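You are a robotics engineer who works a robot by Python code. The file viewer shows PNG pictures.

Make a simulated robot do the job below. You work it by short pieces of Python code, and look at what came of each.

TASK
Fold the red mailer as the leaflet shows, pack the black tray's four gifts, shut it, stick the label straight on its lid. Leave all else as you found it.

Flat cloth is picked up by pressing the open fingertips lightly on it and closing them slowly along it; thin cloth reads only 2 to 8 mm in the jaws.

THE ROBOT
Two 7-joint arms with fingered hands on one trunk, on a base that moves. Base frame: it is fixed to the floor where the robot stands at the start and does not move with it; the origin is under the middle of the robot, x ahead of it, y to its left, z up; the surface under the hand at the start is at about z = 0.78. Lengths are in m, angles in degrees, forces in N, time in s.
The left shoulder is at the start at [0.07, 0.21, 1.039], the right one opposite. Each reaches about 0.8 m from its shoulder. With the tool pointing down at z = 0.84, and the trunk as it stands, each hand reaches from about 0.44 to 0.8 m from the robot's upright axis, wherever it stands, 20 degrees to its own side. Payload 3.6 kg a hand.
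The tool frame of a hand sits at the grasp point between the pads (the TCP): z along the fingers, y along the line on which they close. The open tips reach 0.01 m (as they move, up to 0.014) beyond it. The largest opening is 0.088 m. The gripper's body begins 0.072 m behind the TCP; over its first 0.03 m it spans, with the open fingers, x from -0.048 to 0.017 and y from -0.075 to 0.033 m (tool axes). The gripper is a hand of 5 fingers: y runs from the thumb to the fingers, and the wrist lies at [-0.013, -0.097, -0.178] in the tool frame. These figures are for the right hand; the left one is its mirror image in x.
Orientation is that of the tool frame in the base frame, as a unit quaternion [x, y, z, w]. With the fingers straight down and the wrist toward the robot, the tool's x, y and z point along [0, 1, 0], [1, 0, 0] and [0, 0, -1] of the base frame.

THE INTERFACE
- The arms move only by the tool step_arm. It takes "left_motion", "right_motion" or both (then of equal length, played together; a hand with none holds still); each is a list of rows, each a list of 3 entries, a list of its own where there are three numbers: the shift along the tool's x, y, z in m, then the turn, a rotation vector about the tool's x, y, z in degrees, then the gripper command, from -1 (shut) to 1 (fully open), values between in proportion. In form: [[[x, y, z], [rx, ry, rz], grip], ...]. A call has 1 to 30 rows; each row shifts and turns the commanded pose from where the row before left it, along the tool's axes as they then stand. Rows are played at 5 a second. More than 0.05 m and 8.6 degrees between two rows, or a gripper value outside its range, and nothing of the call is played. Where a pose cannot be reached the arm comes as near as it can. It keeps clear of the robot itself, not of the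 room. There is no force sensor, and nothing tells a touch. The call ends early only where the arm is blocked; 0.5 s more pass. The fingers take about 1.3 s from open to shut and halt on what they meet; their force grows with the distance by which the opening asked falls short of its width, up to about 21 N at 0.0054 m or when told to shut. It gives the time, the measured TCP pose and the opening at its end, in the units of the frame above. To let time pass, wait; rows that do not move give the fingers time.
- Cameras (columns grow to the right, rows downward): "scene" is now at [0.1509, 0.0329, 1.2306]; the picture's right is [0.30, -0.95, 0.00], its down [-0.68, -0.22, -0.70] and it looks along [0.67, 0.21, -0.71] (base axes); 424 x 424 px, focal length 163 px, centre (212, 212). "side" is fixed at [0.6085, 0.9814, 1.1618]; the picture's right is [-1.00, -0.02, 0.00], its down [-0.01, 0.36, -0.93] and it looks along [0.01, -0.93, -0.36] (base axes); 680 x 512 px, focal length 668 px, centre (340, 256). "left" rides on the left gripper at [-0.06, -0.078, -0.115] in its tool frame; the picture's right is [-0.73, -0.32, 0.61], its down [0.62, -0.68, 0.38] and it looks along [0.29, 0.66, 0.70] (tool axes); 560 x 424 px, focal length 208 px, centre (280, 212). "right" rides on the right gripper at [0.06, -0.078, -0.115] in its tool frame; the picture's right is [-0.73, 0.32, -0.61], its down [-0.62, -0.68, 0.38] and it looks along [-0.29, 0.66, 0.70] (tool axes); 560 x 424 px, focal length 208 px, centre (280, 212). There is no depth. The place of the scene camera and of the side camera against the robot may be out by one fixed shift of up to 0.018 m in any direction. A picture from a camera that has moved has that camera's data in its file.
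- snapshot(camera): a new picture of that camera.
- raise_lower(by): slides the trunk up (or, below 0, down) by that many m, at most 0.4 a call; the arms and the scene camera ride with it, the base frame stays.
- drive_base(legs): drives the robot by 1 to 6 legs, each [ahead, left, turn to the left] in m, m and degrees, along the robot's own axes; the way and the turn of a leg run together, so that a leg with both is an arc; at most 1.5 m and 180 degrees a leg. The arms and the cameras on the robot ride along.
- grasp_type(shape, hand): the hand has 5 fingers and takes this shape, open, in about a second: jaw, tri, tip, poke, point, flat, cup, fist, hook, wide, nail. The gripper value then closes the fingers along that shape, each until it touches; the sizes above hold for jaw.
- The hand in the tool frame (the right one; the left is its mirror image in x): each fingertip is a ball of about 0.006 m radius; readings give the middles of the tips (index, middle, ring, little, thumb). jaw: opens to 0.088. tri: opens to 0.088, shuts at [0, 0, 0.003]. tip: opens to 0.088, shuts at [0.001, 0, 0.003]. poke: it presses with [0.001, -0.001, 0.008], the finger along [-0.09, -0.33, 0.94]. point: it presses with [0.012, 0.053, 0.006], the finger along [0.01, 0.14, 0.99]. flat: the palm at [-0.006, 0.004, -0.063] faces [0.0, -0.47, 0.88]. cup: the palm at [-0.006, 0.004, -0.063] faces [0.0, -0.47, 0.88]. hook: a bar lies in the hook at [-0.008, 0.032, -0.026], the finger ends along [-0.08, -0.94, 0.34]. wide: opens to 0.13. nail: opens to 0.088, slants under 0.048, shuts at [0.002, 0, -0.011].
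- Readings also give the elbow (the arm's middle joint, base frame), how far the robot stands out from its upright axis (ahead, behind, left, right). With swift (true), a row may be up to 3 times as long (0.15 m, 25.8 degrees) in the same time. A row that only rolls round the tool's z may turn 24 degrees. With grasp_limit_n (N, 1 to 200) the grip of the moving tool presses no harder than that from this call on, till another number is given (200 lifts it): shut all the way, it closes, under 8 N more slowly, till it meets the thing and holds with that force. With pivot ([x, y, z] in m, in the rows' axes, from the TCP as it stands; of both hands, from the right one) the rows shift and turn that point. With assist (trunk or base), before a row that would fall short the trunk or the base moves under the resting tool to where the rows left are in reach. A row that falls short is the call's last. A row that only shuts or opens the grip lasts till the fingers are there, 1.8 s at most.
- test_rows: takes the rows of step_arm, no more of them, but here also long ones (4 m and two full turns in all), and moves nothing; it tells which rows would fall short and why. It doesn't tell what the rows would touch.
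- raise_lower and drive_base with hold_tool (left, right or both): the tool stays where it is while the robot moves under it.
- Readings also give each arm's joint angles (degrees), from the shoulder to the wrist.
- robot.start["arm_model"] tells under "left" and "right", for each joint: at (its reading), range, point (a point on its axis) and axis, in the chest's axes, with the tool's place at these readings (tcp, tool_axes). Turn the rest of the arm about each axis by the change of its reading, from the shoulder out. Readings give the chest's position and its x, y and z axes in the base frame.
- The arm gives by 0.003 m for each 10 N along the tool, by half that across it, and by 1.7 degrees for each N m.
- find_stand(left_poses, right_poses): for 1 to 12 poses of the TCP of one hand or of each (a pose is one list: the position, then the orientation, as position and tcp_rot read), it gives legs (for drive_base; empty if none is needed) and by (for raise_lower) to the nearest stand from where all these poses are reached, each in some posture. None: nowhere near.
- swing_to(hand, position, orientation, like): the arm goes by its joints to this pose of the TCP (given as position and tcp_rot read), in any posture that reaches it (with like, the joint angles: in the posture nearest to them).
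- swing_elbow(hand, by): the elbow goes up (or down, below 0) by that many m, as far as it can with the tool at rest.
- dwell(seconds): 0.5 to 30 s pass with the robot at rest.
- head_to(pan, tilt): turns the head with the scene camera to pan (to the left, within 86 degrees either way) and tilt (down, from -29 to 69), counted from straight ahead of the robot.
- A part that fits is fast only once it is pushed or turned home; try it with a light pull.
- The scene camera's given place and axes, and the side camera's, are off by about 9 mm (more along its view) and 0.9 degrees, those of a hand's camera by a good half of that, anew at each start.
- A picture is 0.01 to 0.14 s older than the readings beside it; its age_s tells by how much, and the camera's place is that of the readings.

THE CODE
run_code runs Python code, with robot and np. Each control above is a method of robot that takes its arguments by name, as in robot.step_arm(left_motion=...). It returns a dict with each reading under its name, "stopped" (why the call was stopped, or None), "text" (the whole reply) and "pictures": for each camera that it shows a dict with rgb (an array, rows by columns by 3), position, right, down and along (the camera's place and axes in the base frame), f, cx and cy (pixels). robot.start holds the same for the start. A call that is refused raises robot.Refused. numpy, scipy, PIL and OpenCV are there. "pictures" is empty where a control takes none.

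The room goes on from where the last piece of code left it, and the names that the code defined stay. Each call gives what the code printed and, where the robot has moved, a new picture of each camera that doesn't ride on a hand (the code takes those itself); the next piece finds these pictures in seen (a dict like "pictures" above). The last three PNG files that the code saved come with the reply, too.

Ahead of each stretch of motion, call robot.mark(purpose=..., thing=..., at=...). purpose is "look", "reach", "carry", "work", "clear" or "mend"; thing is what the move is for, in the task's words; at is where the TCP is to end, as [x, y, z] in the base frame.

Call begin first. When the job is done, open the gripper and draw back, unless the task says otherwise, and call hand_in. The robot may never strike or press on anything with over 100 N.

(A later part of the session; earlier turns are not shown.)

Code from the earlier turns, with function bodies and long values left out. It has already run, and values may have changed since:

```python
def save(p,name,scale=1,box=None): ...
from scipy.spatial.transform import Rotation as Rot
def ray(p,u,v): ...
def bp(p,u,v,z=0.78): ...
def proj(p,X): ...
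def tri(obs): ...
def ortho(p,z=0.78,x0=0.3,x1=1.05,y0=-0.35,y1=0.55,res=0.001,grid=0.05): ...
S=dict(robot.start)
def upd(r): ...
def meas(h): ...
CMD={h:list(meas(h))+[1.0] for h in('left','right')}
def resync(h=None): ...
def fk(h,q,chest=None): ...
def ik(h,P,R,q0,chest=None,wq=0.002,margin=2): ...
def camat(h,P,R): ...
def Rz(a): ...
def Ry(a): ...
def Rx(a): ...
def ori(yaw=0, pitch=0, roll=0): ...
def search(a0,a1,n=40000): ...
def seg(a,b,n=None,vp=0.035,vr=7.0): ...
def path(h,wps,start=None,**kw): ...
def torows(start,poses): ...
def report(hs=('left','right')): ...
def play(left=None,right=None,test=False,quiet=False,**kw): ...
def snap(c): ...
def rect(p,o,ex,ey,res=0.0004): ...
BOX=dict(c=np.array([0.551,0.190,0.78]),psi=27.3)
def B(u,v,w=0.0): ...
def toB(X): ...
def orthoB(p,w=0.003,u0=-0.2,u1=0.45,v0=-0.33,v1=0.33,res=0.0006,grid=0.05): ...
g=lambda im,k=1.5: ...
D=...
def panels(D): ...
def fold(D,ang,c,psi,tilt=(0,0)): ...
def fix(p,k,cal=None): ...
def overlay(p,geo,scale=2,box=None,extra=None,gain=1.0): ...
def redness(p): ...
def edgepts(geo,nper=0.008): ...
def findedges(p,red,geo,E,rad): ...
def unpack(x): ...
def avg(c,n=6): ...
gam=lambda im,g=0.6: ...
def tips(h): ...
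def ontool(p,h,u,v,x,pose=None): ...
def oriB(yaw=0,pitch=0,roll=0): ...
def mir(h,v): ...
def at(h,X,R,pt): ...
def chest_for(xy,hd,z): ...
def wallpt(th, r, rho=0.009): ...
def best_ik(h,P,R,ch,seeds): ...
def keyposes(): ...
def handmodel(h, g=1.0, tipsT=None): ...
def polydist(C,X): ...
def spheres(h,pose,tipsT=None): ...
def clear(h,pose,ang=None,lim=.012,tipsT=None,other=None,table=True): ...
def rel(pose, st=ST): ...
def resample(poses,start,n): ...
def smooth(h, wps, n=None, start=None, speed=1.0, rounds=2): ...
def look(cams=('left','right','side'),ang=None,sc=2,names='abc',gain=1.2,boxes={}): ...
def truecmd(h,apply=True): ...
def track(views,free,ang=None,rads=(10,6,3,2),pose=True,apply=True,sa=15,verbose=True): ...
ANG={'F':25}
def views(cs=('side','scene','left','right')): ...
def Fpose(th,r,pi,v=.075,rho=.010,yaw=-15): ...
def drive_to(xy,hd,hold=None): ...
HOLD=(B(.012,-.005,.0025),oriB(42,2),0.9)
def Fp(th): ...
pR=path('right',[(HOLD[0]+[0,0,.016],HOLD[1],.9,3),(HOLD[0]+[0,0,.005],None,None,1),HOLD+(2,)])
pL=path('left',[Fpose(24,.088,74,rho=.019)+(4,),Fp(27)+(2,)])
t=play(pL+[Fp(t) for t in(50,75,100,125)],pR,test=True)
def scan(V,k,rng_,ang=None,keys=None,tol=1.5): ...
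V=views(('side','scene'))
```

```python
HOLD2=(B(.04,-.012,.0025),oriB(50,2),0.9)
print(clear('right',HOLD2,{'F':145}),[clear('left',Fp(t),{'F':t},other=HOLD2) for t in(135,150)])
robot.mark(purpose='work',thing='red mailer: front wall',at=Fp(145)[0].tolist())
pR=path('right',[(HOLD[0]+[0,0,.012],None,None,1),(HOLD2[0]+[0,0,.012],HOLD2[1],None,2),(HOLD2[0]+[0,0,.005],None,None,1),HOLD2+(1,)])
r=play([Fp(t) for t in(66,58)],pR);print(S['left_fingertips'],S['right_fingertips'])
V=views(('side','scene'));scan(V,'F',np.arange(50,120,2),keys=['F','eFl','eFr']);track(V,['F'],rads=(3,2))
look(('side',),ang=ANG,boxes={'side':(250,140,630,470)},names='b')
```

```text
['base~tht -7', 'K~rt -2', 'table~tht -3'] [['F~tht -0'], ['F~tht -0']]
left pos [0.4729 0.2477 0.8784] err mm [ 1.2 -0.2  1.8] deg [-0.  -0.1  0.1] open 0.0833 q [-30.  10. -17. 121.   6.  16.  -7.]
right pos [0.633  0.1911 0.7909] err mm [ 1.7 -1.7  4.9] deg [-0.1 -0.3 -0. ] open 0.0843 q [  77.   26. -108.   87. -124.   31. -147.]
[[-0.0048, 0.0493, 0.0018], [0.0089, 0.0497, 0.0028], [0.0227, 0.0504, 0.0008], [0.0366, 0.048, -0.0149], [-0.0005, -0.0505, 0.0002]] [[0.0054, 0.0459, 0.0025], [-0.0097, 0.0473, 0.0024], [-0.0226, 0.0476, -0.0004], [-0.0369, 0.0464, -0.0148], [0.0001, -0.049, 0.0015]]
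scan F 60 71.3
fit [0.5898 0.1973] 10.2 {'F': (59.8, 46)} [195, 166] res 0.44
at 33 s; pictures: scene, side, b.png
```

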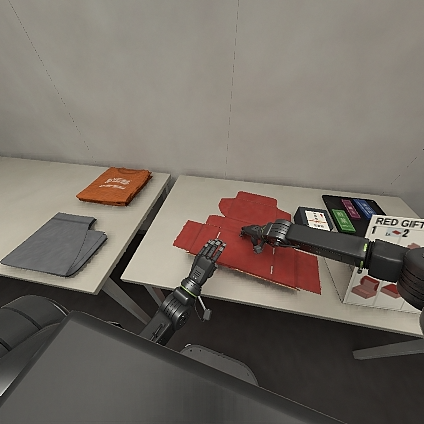

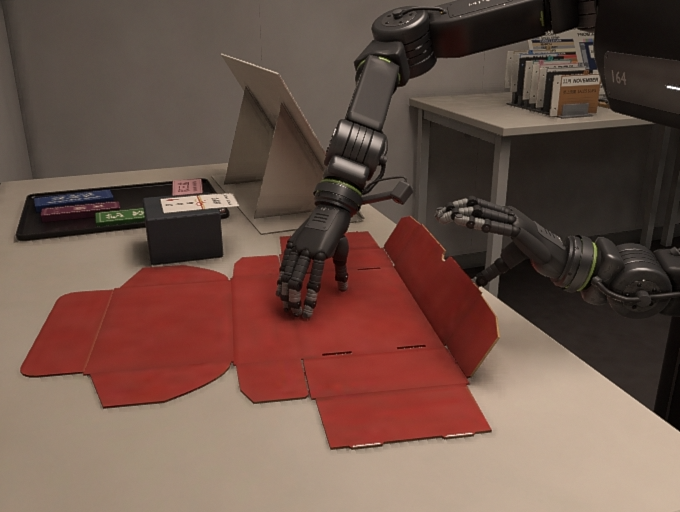

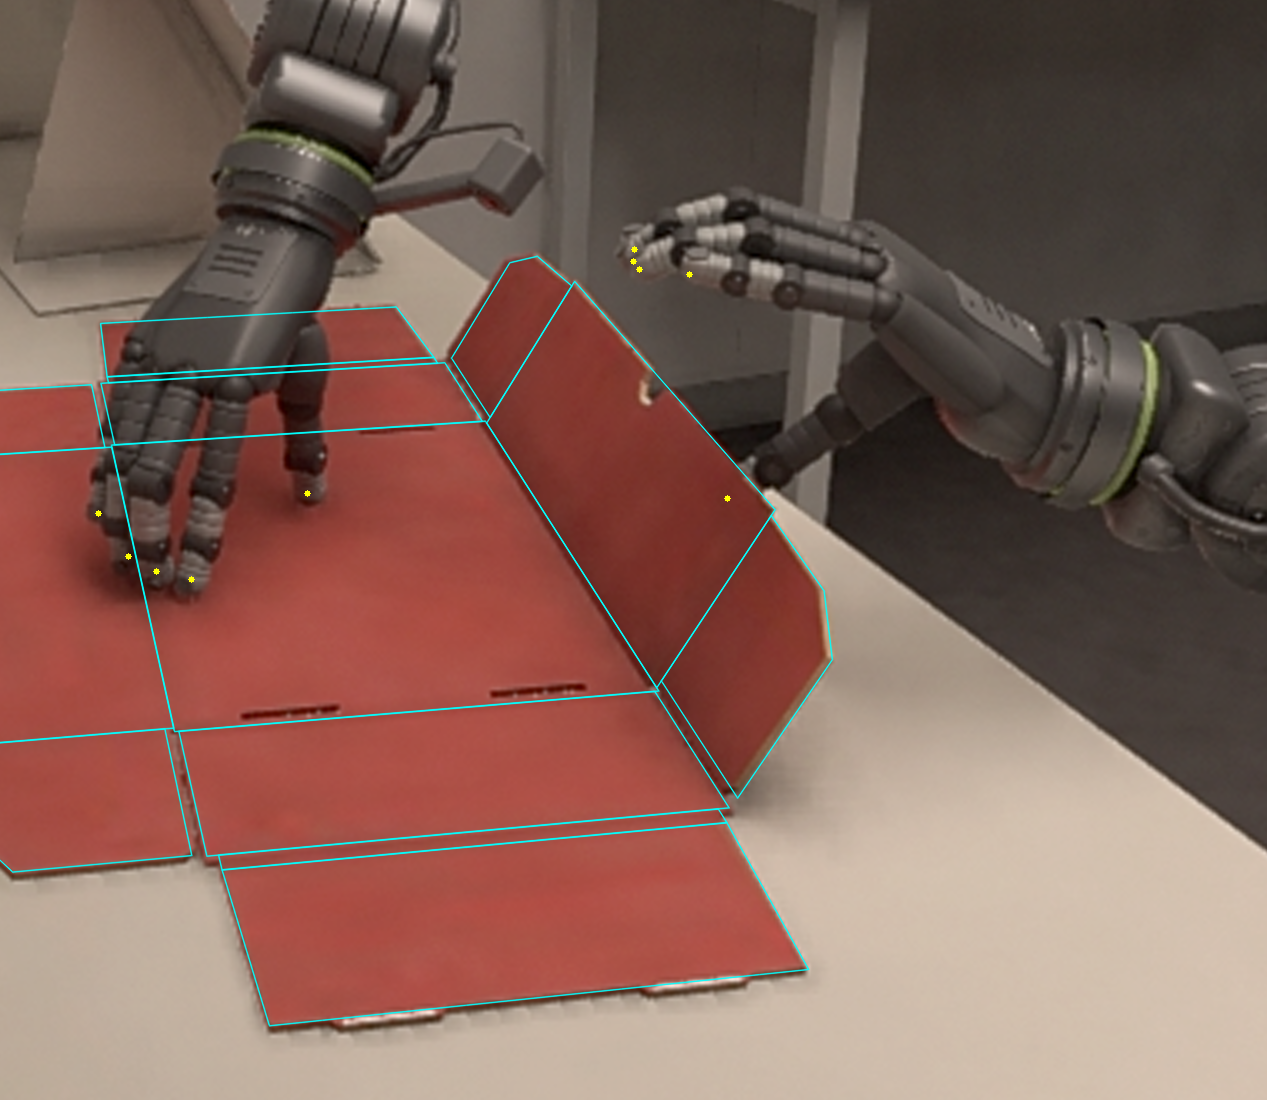

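```python
def Fp(th): return Fpose(th,.058,np.interp(th,[60,90,130,180],[68,62,55,46]),rho=.009,yaw=np.interp(th,[60,120,180],[-15,-10,0]),v=.08)
for t in(130,150,165,176):print(t,clear('left',Fp(t),{'F':t},other=HOLD2),clear('right',HOLD2,{'F':t}))
t=play([Fp(t) for t in(75,100,125,150,176)],[HOLD2],test=True)
if t['text'].startswith('every'):
    robot.mark(purpose='work',thing='red mailer: front wall',at=Fp(177)[0].tolist())
    r=play([Fp(t) for t in(70,84,98,112,125,137,148,158,166,172,177,177,177,177)],[HOLD2])
    look(('side',),ang={'F':172},boxes={'side':(250,140,630,470)},names='a')
    r=play([Fp(t) for t in(165,150,135,120,105,90,78,68)],[HOLD2])
    V=views(('side','scene'));scan(V,'F',np.arange(50,130,2),keys=['F','eFl','eFr']);track(V,['F'],rads=(3,2))
    look(('side',),ang=ANG,boxes={'side':(250,140,630,470)},names='b')
```

```text
130 ['F~tht 0'] ['base~tht -7', 'K~rt -2', 'table~tht -3']
150 ['F~tht -0'] ['base~tht -7', 'K~rt -2', 'table~tht -3']
165 ['F~tht -0'] ['base~tht -7', 'K~rt -2', 'table~tht -3']
176 ['base~tht 6', 'F~tht -0', 'table~tht 11'] ['base~tht -7', 'F~tht 11', 'K~rt -2', 'table~tht -3']
every row is in reach
left fingertips at the last pose, as now bent (base frame): [[0.618, 0.278, 0.869], [0.617, 0.292, 0.869], [0.612, 0.305, 0.871], [0.597, 0.316, 0.88], [0.55, 0.27, 0.797]]
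right fingertips at the last pose, as now bent (base frame): [[0.65, 0.235, 0.785], [0.663, 0.229, 0.785], [0.675, 0.223, 0.788], [0.686, 0.215, 0.803], [0.607, 0.15, 0.782]]
left pos [0.5706 0.2726 0.8437] err mm [-11.6  -4.3  11.2] deg [-0.2  2.2 -0.7] open 0.0752 q [   0.   19.  -36.  115.  135.   43. -121.]
right pos [0.6285 0.191  0.7904] err mm [-2.8 -1.8  4.4] deg [-0.3 -0.3  0.2] open 0.0811 q [  77.   26. -108.   86. -122.   31. -148.]
left pos [0.4823 0.2543 0.8804] err mm [ 0.4 -0.1  0.3] deg [ 0.1 -0.3 -0. ] open 0.0877 q [-19.  28. -32. 122.  71.  27. -62.]
right pos [0.6312 0.1919 0.7908] err mm [-0.1 -0.9  4.8] deg [-0.4  0.2  0. ] open 0.0782 q [  77.   26. -108.   87. -123.   31. -147.]
scan F 90 12.4
fit [0.6049 0.1998] 8.4 {'F': (79.1, 11)} [121, 138] res 0.29
at 40 s; pictures: scene, side, a.png, b.png
```

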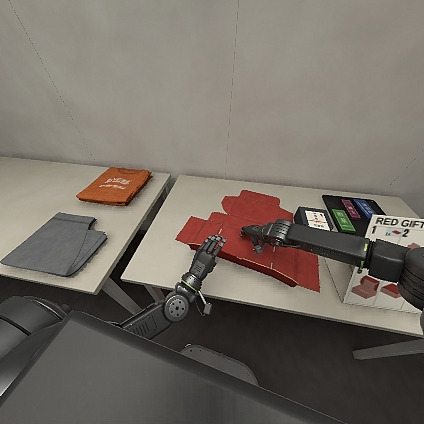

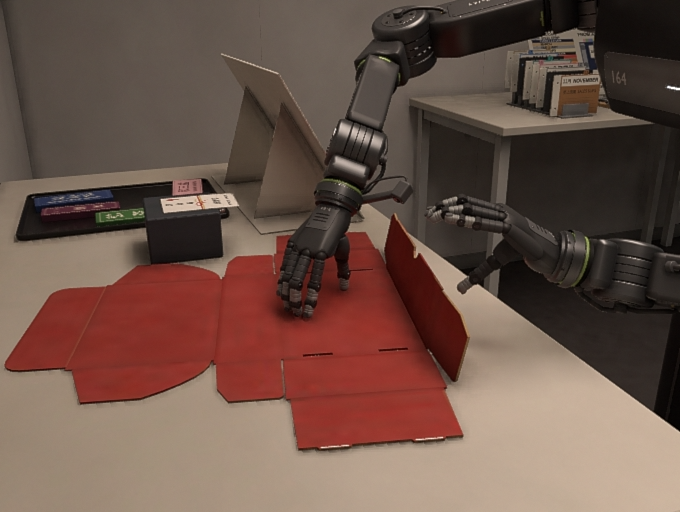

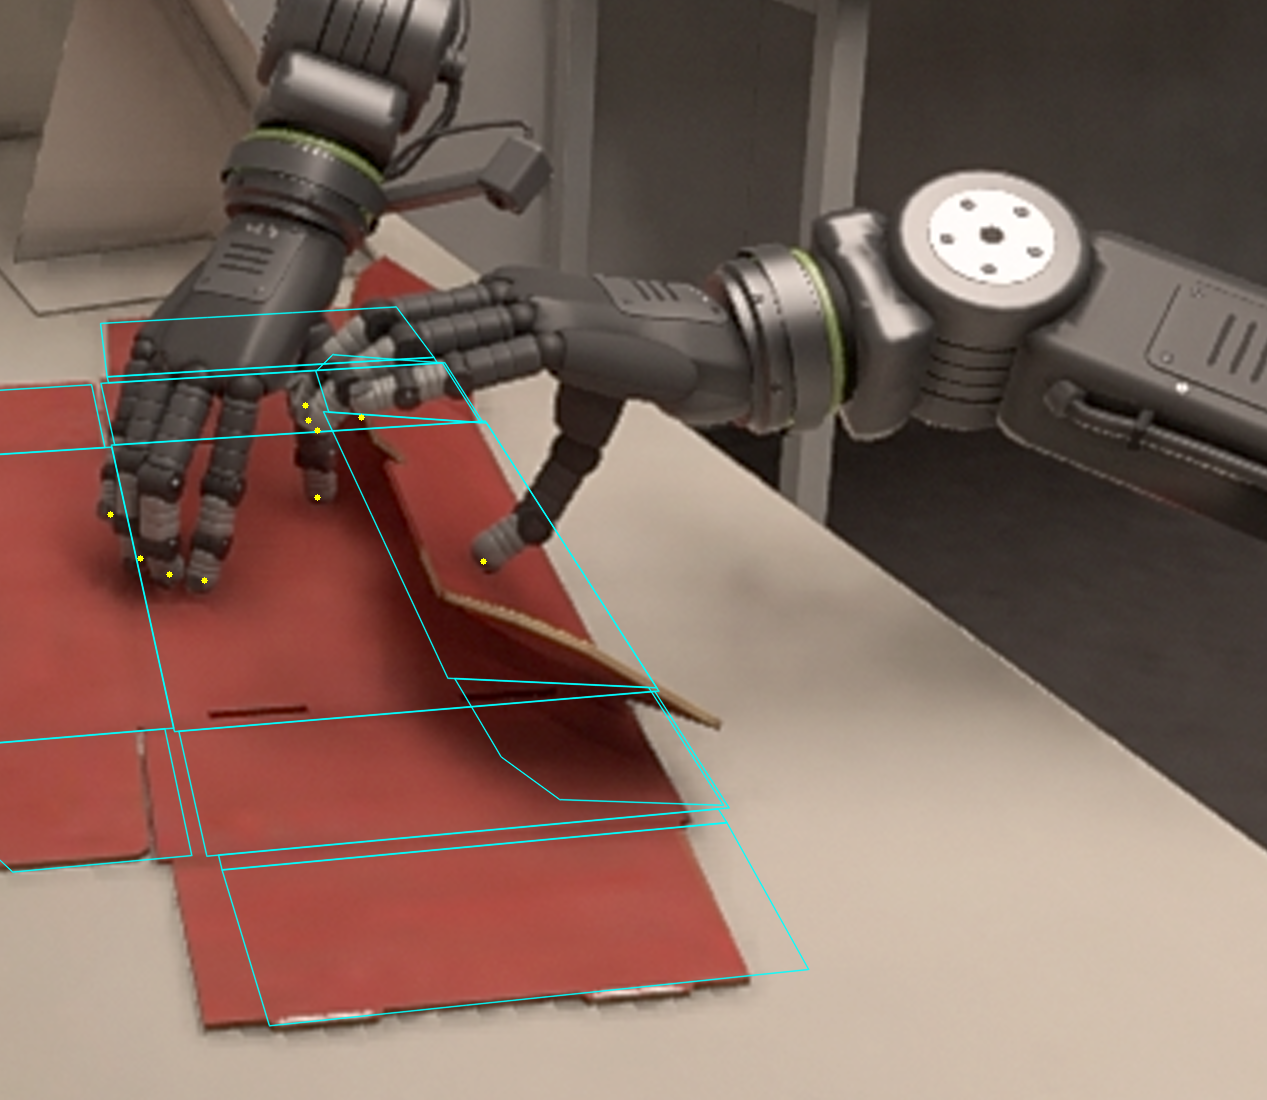

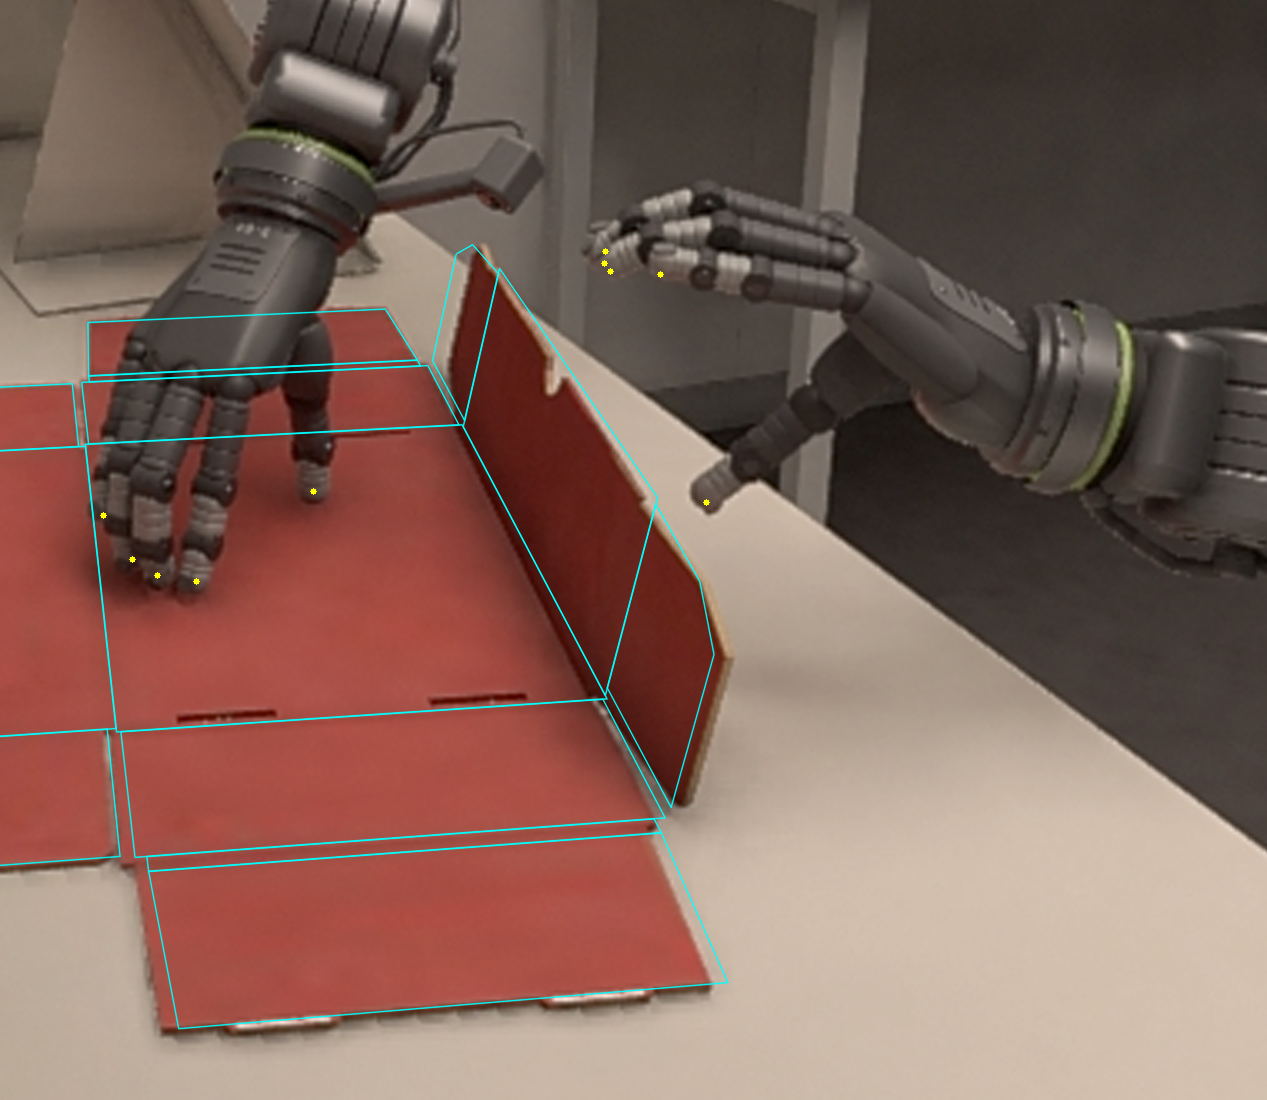

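```python
V=views(('side','scene','right'));ANG.update(F=80,eFl=-8,eFr=-8)
track(V,[],rads=(6,3,2));track(V,['F','eFl','eFr'],rads=(4,3,2))
sdn=V[0]
def hit(p,uv,v):
    o,d=ray(p,*uv);o=toB(o);d=d@Rz(BOX['psi']);return o+d*(v-o[1])/d[1]
X=hit(sdn,(250+441/3.333,140+594/3.333),D['af']);print(X,np.degrees(np.arctan2(X[2],-(X[0]+D['b']))),np.hypot(X[2],X[0]+D['b']))
look(('side','right','scene'),ang=ANG,boxes={'side':(250,140,630,470),'scene':(160,170,350,310)})
print(S['robot x, y, heading'])
```

```text
fit [0.6066 0.2003] 7.9 {} [157, 139, 49] res 0.5
fit [0.6067 0.2003] 7.9 {'F': (78.1, 11), 'eFl': (-3.8, 6), 'eFr': (-6.8, 9)} [162, 140, 49] res 0.45
[-0.02878986  0.12376118  0.04296577] 142.3469640718384 0.07033442239811105
[0.095, 0.0765, 13.2]
at 40 s; pictures: a.png, b.png, c.png
```

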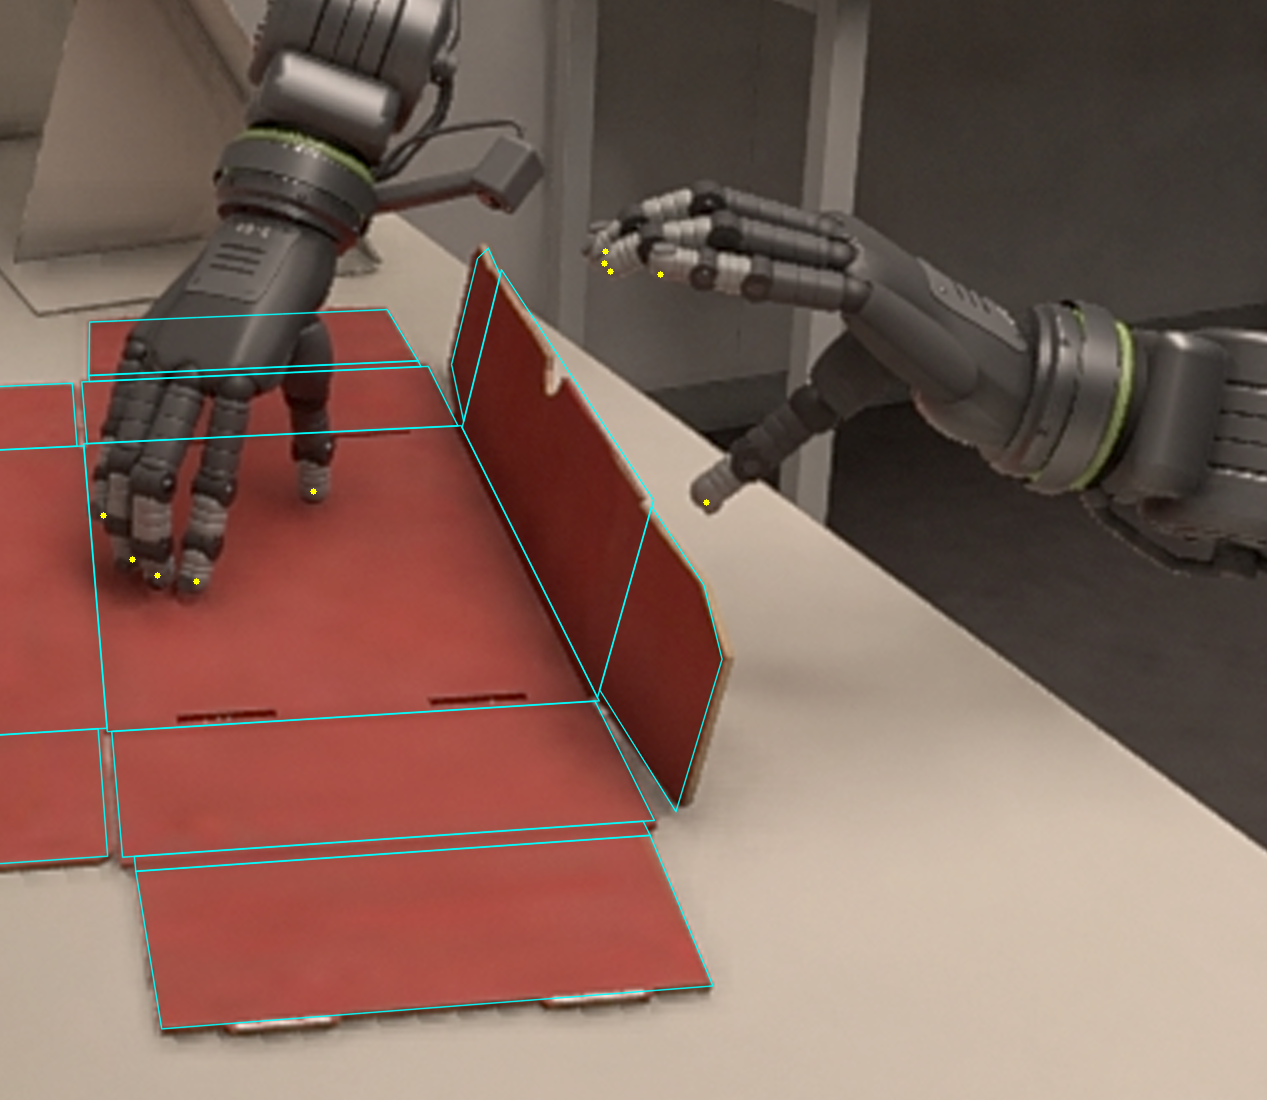

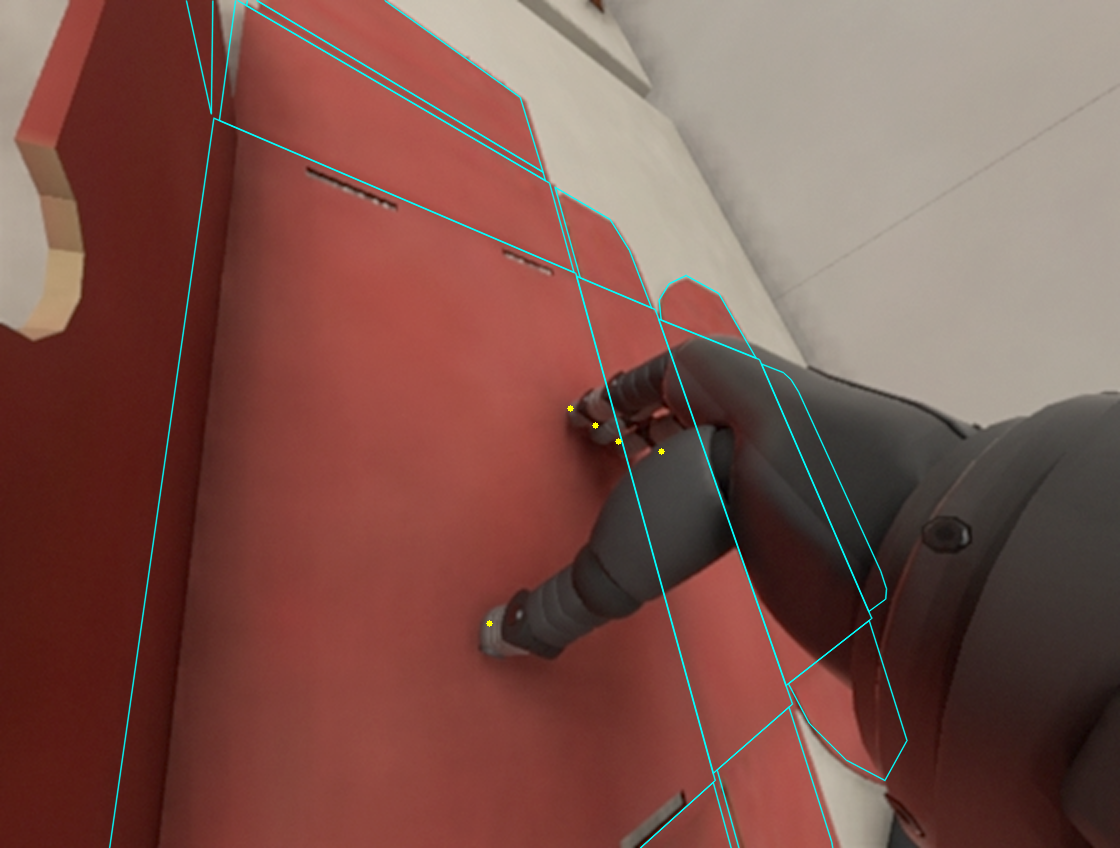

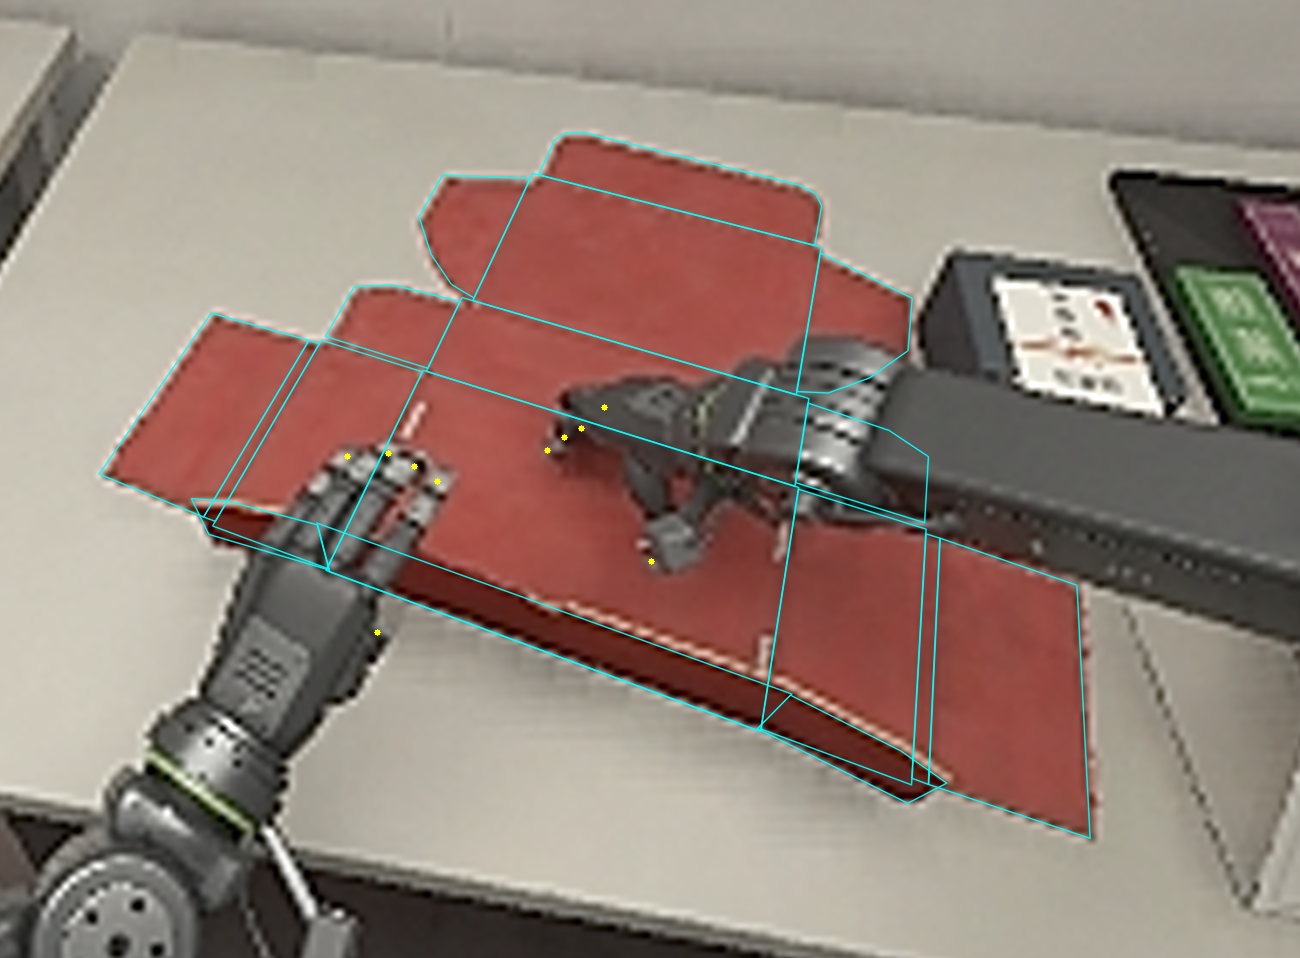

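```python
ANG.update(F=80,eFl=-5,eFr=-7)
TO=np.array([.258,.53,0]);TH=20.5
def TB(a,b,z=.7835): return TO+Rz(TH)@[a,b,0]+[0,0,z]
def inbox(c,psi,u,v,w): return np.array(c)+Rz(psi)@[u,v,w]
cT=TB(.125,-.31);psT=20.5
gP=(B(-.091,-.035,.052),oriB(0,4))
gE=(inbox(cT,psT,-.091,-.035,.052),Rz(psT)@ori(0,4))
wR=[(HOLD2[0]+[0,0,.03],None,.8),(B(0.0,-.025,.10),oriB(25,3),.3),(B(-.088,-.035,.105),gP[1],-.1),(gP[0],gP[1],-.1)]
pR=smooth('right',wR,speed=.8)
print([clear('right',p,ANG,.008) for p in pR])
drag=seg(gP+(-1,),gE+(-1,),10)
PL=(inbox(cT,psT,.20,.17,.13),Rz(psT)@ori(0,0),1)
wL=[(CMD['left'][0]+[0,.05,.05],oriB(0,55)),(B(-.03,.24,.17),oriB(5,25)),PL]
pL=smooth('left',wL,len(pR));pR=smooth('right',wR,len(pL));print(len(pL),len(pR))
print([clear('left',p,ANG,.02,other=q) for p,q in zip(pL,pR)])
t=play(pL,pR+drag,test=True)
```

```text
[[], [], [], [], [], [], [], [], [], [], []]
11 11
[[], [], [], [], [], [], [], [], [], [], []]
left hand would fall short: row 6, 7, 8, 9, 10, 11 (row 6: joint 5 at its end (1 is at the shoulder); short by 0.03 m and 6.0 degrees; another posture of the arm reaches the last pose; with assist the robot looks for a place from which the rows are in reach)
left fingertips at the last pose, as now bent (base frame): [[0.659, 0.525, 0.913], [0.655, 0.539, 0.912], [0.65, 0.552, 0.915], [0.644, 0.563, 0.931], [0.565, 0.495, 0.913]]
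right fingertips at the last pose, as now bent (base frame): [[0.452, 0.24, 0.836], [0.46, 0.227, 0.836], [0.464, 0.214, 0.839], [0.466, 0.201, 0.854], [0.365, 0.203, 0.831]]
at 40 s; pictures: scene, side
```

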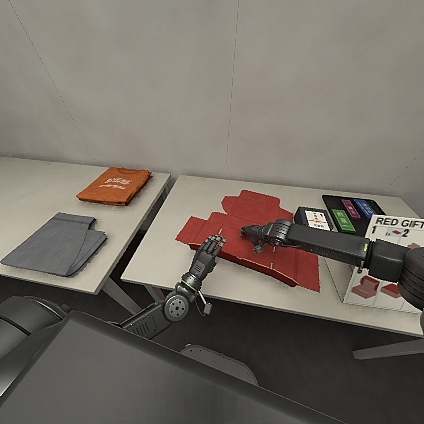

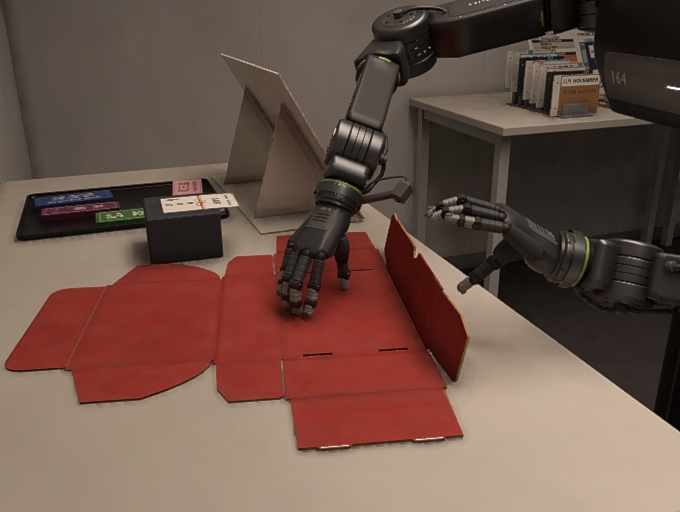

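```python
def ok(left=None,right=None):
    d={h:list(v) for h,v in(('left',left),('right',right)) if v};n=max(len(v) for v in d.values())
    for h in d: d[h]+=[d[h][-1]]*(n-len(d[h]))
    st=int(np.ceil(n/30));idx=sorted(set(list(range(st-1,n,st))+[n-1]))[-30:]
    t=robot.test_rows(**{h+'_motion':torows(CMD[h],[d[h][i] for i in idx]) for h in d})['text']
    return 'OK' if t.startswith('every') else ' | '.join(l[:230] for l in t.split('\n') if 'fingertips' not in l)
for y1,y2 in((-15,-10),(-25,-15),(-25,-5),(-35,-25)):
    wL=[(B(-.10,.17,.15),oriB(y1,62)),(B(-.03,.24,.17),oriB(y2,28)),PL]
    pL=smooth('left',wL);print(y1,y2,len(pL),ok(pL))
```

```text
-15 -10 12 OK
-25 -15 12 OK
-25 -5 12 OK
-35 -25 13 OK
at 40 s; pictures: scene, side
```

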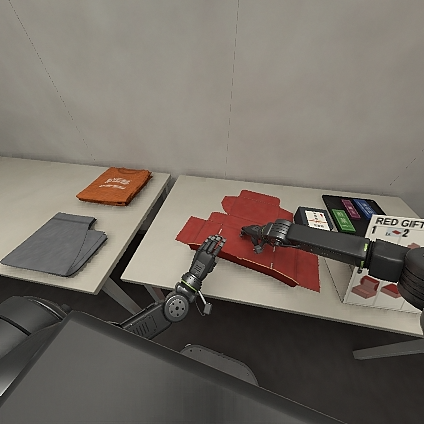

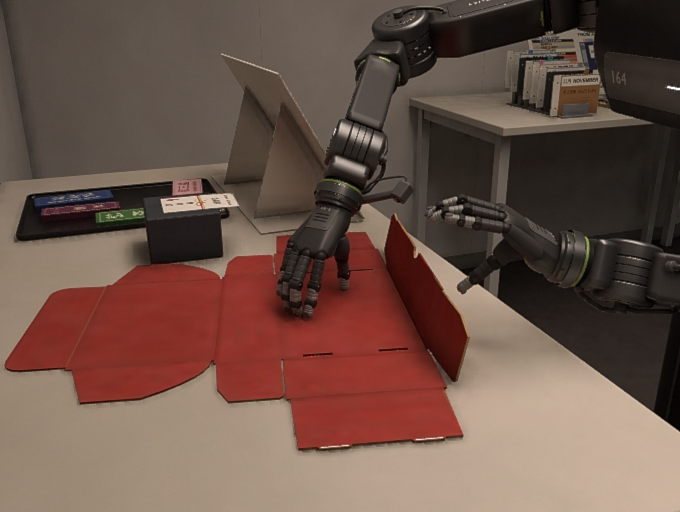

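```python
wL=[(B(-.10,.17,.15),oriB(-18,62)),(B(-.03,.24,.17),oriB(-12,28)),PL]
pL=smooth('left',wL);pR=smooth('right',wR,len(pL))
print([clear('left',p,ANG,.02,other=q) for p,q in zip(pL,pR)],ok(pL,pR))
robot.mark(purpose='reach',thing='red mailer: front wall',at=gP[0].tolist())
r=play(pL,pR)
look(('side',),ang=ANG,boxes={'side':(200,100,630,470)})
r=play(right=[(CMD['right'][0],CMD['right'][1],-1)],grasp_limit_n=12);print(S['right_fingertips'])
```

```text
[[], [], [], [], [], [], [], [], [], [], [], []] left hand would fall short: row 7, 8, 9, 10, 11, 12 (row 7: joint 3, 5 at its end (1 is at the shoulder); short by 0.008 m and 3.0 degrees; another posture of the arm reaches the last pose; with assist the robot looks for a place 
left pos [0.5398 0.426  0.9467] err mm [-71.6 -86.7  33.2] deg [  4.1 -32.5 -23.5] open 0.0877 q [ 119.   72. -147.  129.  164.   36.  -69.]
right pos [0.589  0.1694 0.8836] err mm [67.6 16.3 48.1] deg [-0.2  0.6 19.1] open 0.0534 q [  81.   30. -100.  114. -144.   71.  -98.]
right pos [0.589  0.1695 0.8835] err mm [67.6 16.4 48. ] deg [-0.2  0.6 19.1] open 0.0 q [  81.   30. -100.  114. -144.   71.  -98.]
[[0.0045, 0.0042, 0.0028], [-0.0092, 0.0018, 0.0028], [-0.0236, 0.0029, 0.0011], [-0.0352, 0.0039, -0.01], [0.0002, -0.004, 0.0025]]
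at 47 s; pictures: scene, side, a.png
```

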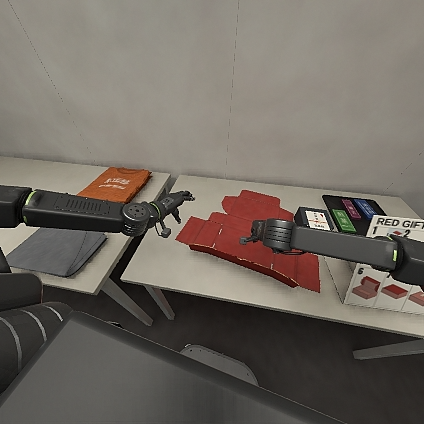

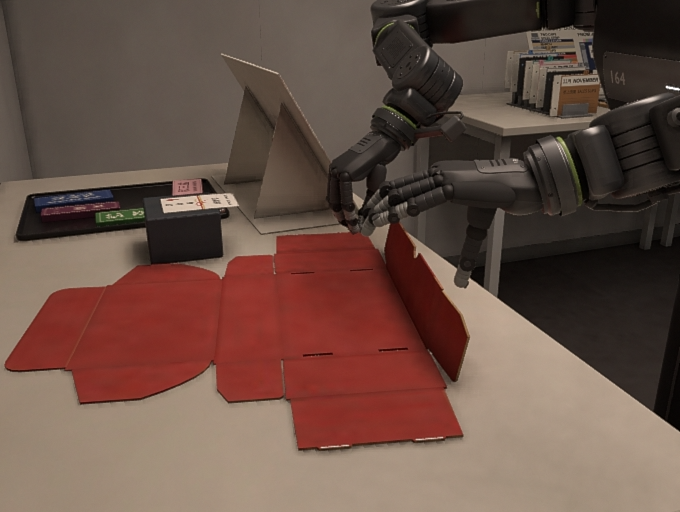

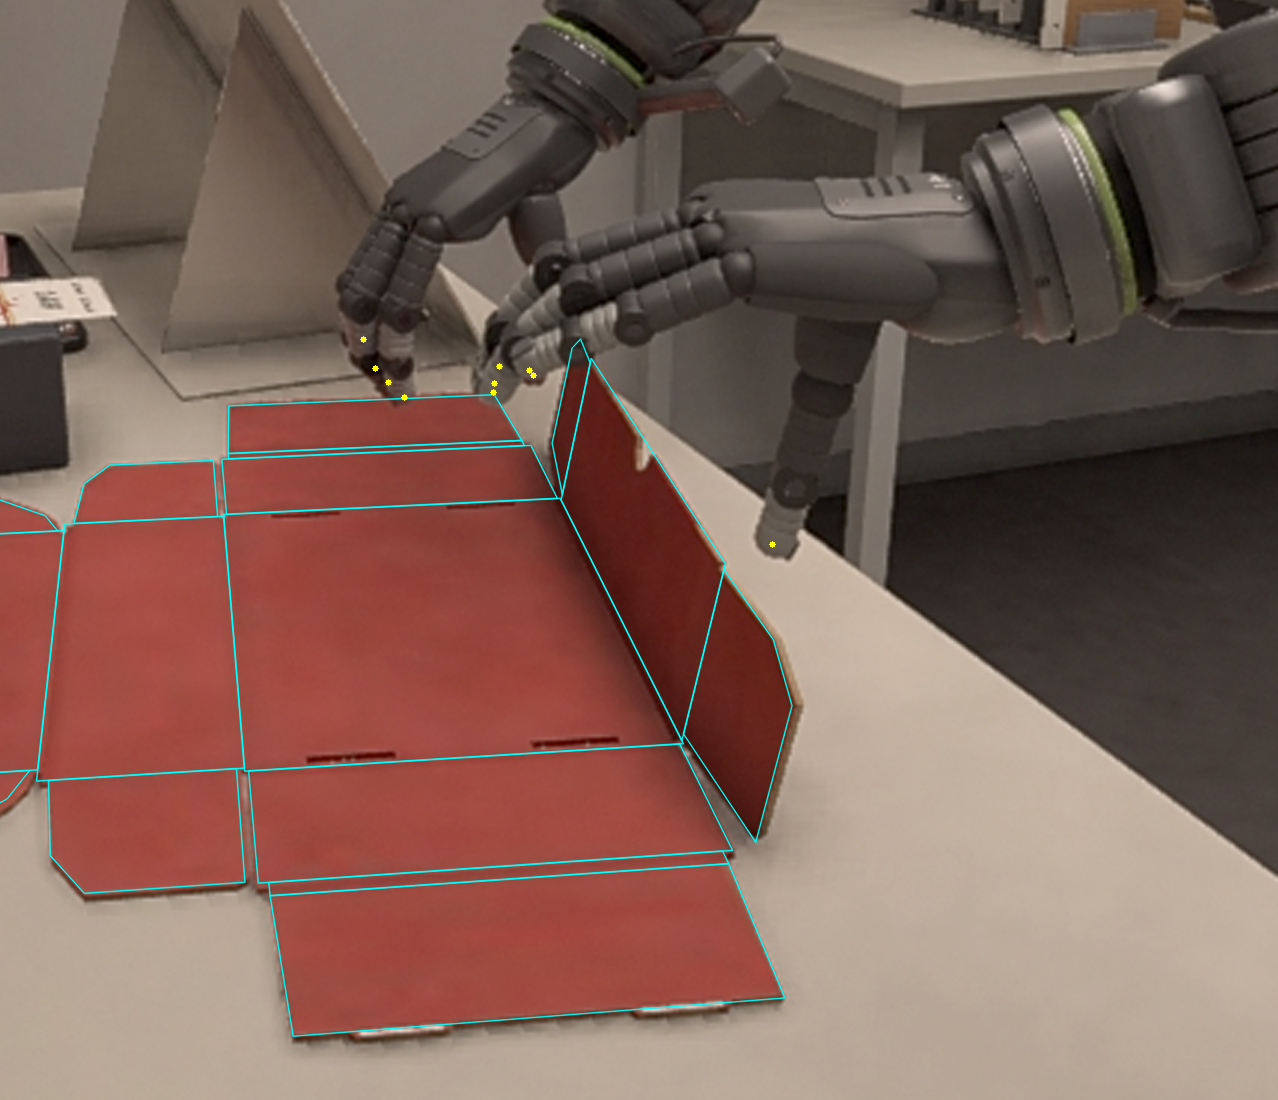

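```python
class Halt(Exception): pass
def play(left=None,right=None,quiet=False,check=True,**kw):
    d={h:list(v) for h,v in(('left',left),('right',right)) if v}
    n=max(len(v) for v in d.values())
    for h in d: d[h]+=[d[h][-1]]*(n-len(d[h]))
    if check:
        t=ok(d.get('left'),d.get('right'))
        if t!='OK': raise Halt('not played: '+t)
    k=int(np.ceil(n/30));m=int(np.ceil(n/k))
    for i in range(0,n,m):
        r=upd(robot.step_arm(**{h+'_motion':torows(CMD[h],d[h][i:i+m]) for h in d},**kw))
        for h in d: CMD[h]=list(d[h][i:i+m][-1])
        bad=[h for h in d if np.linalg.norm(meas(h)[0]-CMD[h][0])>.014 or np.degrees(Rot.from_matrix(meas(h)[1]@CMD[h][1].T).magnitude())>4]
        if r['stopped'] or bad or 'short' in r['text']:
            report(d.keys());print(r['stopped'],[l for l in r['text'].split('\n') if 'short' in l or 'block' in l])
            for h in d: resync(h);truecmd(h)
            raise Halt('ended early or off its aim')
    if not quiet: report(d.keys())
    return r
resync();print(truecmd('left'),truecmd('right'));report()
PL=(inbox(cT,psT,.22,.16,.15),Rz(psT)@ori(0,0),1)
q0=np.array(S['left_joint angles'])
for like in([30,20,-20,70,25,-55,20],[60,35,-60,70,50,-35,20],[80,40,-90,75,70,-25,30],[100,50,-120,80,60,-20,60]):
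    q,e1,e2=ik('left',PL[0],PL[1],np.array(like,float),wq=.02)
    tr=[fk('left',q0+(q-q0)*s) for s in np.linspace(0,1,9)]
    print(q.round(),round(e1,1),'elbow',tr[-1][2][3].round(2));print('   ',[tuple(t[0].round(2).tolist()) for t in tr[1:-1]],min(spheres('left',(t[0],t[1],1))[0][:,2].min() for t in tr).round(3))
```

```text
[-1.  -0.6  0.8] [-0.1  0.2  0.2]
left pos [0.5398 0.4261 0.9467] err mm [ 1.   0.6 -0.8] deg [0. 0. 0.] open 0.0877 q [ 119.   72. -147.  129.  164.   36.  -69.]
right pos [0.589  0.1695 0.8835] err mm [ 0.1 -0.2 -0.2] deg [0. 0. 0.] open 0.0 q [  81.   30. -100.  114. -144.   71.  -98.]
[ 50.  43. -37.  90.  39. -79.  33.] 0.0 elbow [0.26 0.53 1.03]
    [(0.57, 0.36, 0.98), (0.58, 0.32, 1.0), (0.58, 0.29, 1.0), (0.6, 0.29, 0.99), (0.62, 0.31, 0.99), (0.64, 0.36, 0.98), (0.65, 0.43, 0.96)] 0.921
[ 63.  51. -60.  90.  49. -70.  43.] 0.0 elbow [0.26 0.56 1.08]
    [(0.56, 0.38, 0.98), (0.57, 0.34, 0.99), (0.58, 0.32, 0.99), (0.59, 0.33, 0.97), (0.6, 0.35, 0.96), (0.62, 0.39, 0.95), (0.63, 0.44, 0.94)] 0.921
[ 87.  55. -95.  90.  59. -58.  53.] 0.0 elbow [0.26 0.57 1.15]
    [(0.56, 0.39, 0.97), (0.57, 0.37, 0.98), (0.57, 0.36, 0.97), (0.58, 0.36, 0.96), (0.59, 0.38, 0.94), (0.6, 0.41, 0.93), (0.62, 0.46, 0.93)] 0.921
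[ 107.   50. -125.   90.   68.  -45.   61.] 0.0 elbow [0.27 0.56 1.21]
    [(0.56, 0.4, 0.96), (0.57, 0.38, 0.97), (0.57, 0.37, 0.96), (0.57, 0.38, 0.95), (0.58, 0.4, 0.93), (0.59, 0.43, 0.92), (0.61, 0.47, 0.92)] 0.917
at 47 s; pictures: scene, side
```

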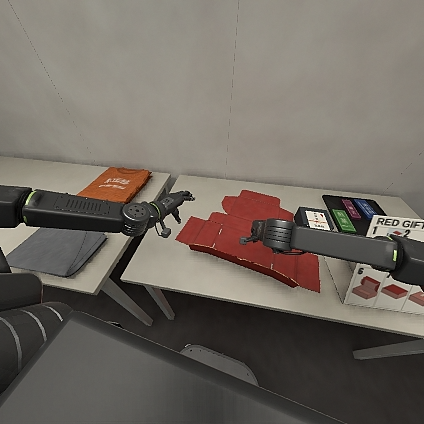

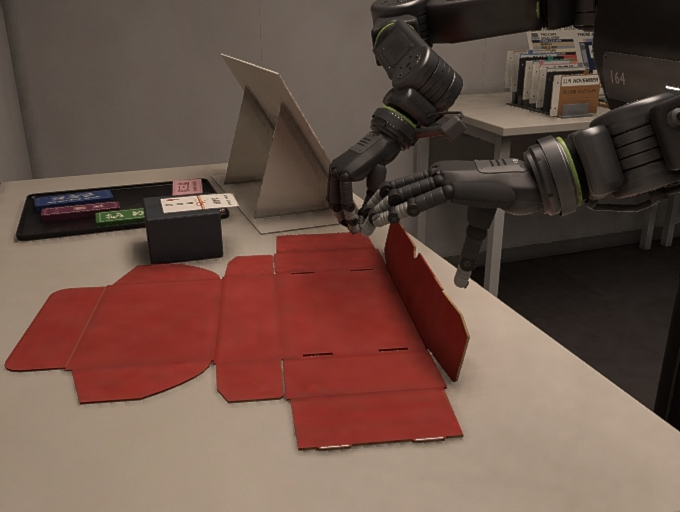

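```python
def swing(h,P,R,like):
    r=upd(robot.swing_to(hand=h,position=np.array(P).tolist(),orientation=Rot.from_matrix(R).as_quat().tolist(),like=[float(x) for x in like]))
    CMD[h][0],CMD[h][1]=np.array(P),R;print(r['stopped']);report([h]);print(truecmd(h));return r
HZ=-0.003
def fold(D,ang,c,psi,tilt=(0,0)):
    p=panels(D);T={};out={}
    for n,(par,hp,od,poly,fl) in p.items():
        if par is None: T[n]=(Rz(psi)@Rx(tilt[0])@Ry(tilt[1]),np.array(c,float))
        else:
            R,t=T[par];ax=np.cross([od[0],od[1],0],[0,0,1.]);Ri=Rot.from_rotvec(ax*np.radians(ang.get(n,0))).as_matrix();hp=np.array([*hp,HZ])
            T[n]=(R@Ri,t+R@(hp-Ri@hp))
        R,t=T[n];out[n]=(np.c_[np.array(poly),np.zeros(len(poly))]@R.T+t,fl,R[:,2])
    return out,T
V=views(('side','scene','right'));track(V,['F','eFl','eFr'],rads=(4,3,2))
robot.mark(purpose='mend',thing='left arm, wound to its limit',at=PL[0].tolist())
r=swing('left',PL[0],PL[1],[87,55,-95,90,59,-58,53])
gP=(B(-.0915,-.035,.05),oriB(0,4))
pR=smooth('right',[(B(-.088,-.035,.105),gP[1],-.1),(gP[0],gP[1],-.1)],speed=.7)
print([clear('right',p,ANG,.008) for p in pR])
robot.mark(purpose='reach',thing='red mailer: front wall',at=gP[0].tolist())
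r=play(right=pR)
look(('side','right'),ang=ANG,boxes={'side':(250,140,630,470)})
```

```text
fit [0.6069 0.1993] 7.9 {'F': (74.6, 9), 'eFl': (-4.7, 6), 'eFr': (-6.8, 1)} [158, 136, 93] res 0.39
None
left pos [0.6333 0.5102 0.9335] err mm [-0.4 -0.1  0. ] deg [-0.2  0.1 -0. ] open 0.0877 q [ 83.  55. -89.  90.  58. -60.  52.]
[-0.  -0.1 -0.1]
[[], [], [], ['F~tht 6'], []]
right pos [0.5193 0.1503 0.8333] err mm [-1.8 -1.8 -0.2] deg [-0.1  0.3 -0.1] open 0.0384 q [  96.   12. -129.  120. -143.   78.  -49.]
at 51 s; pictures: scene, side, a.png, b.png
```

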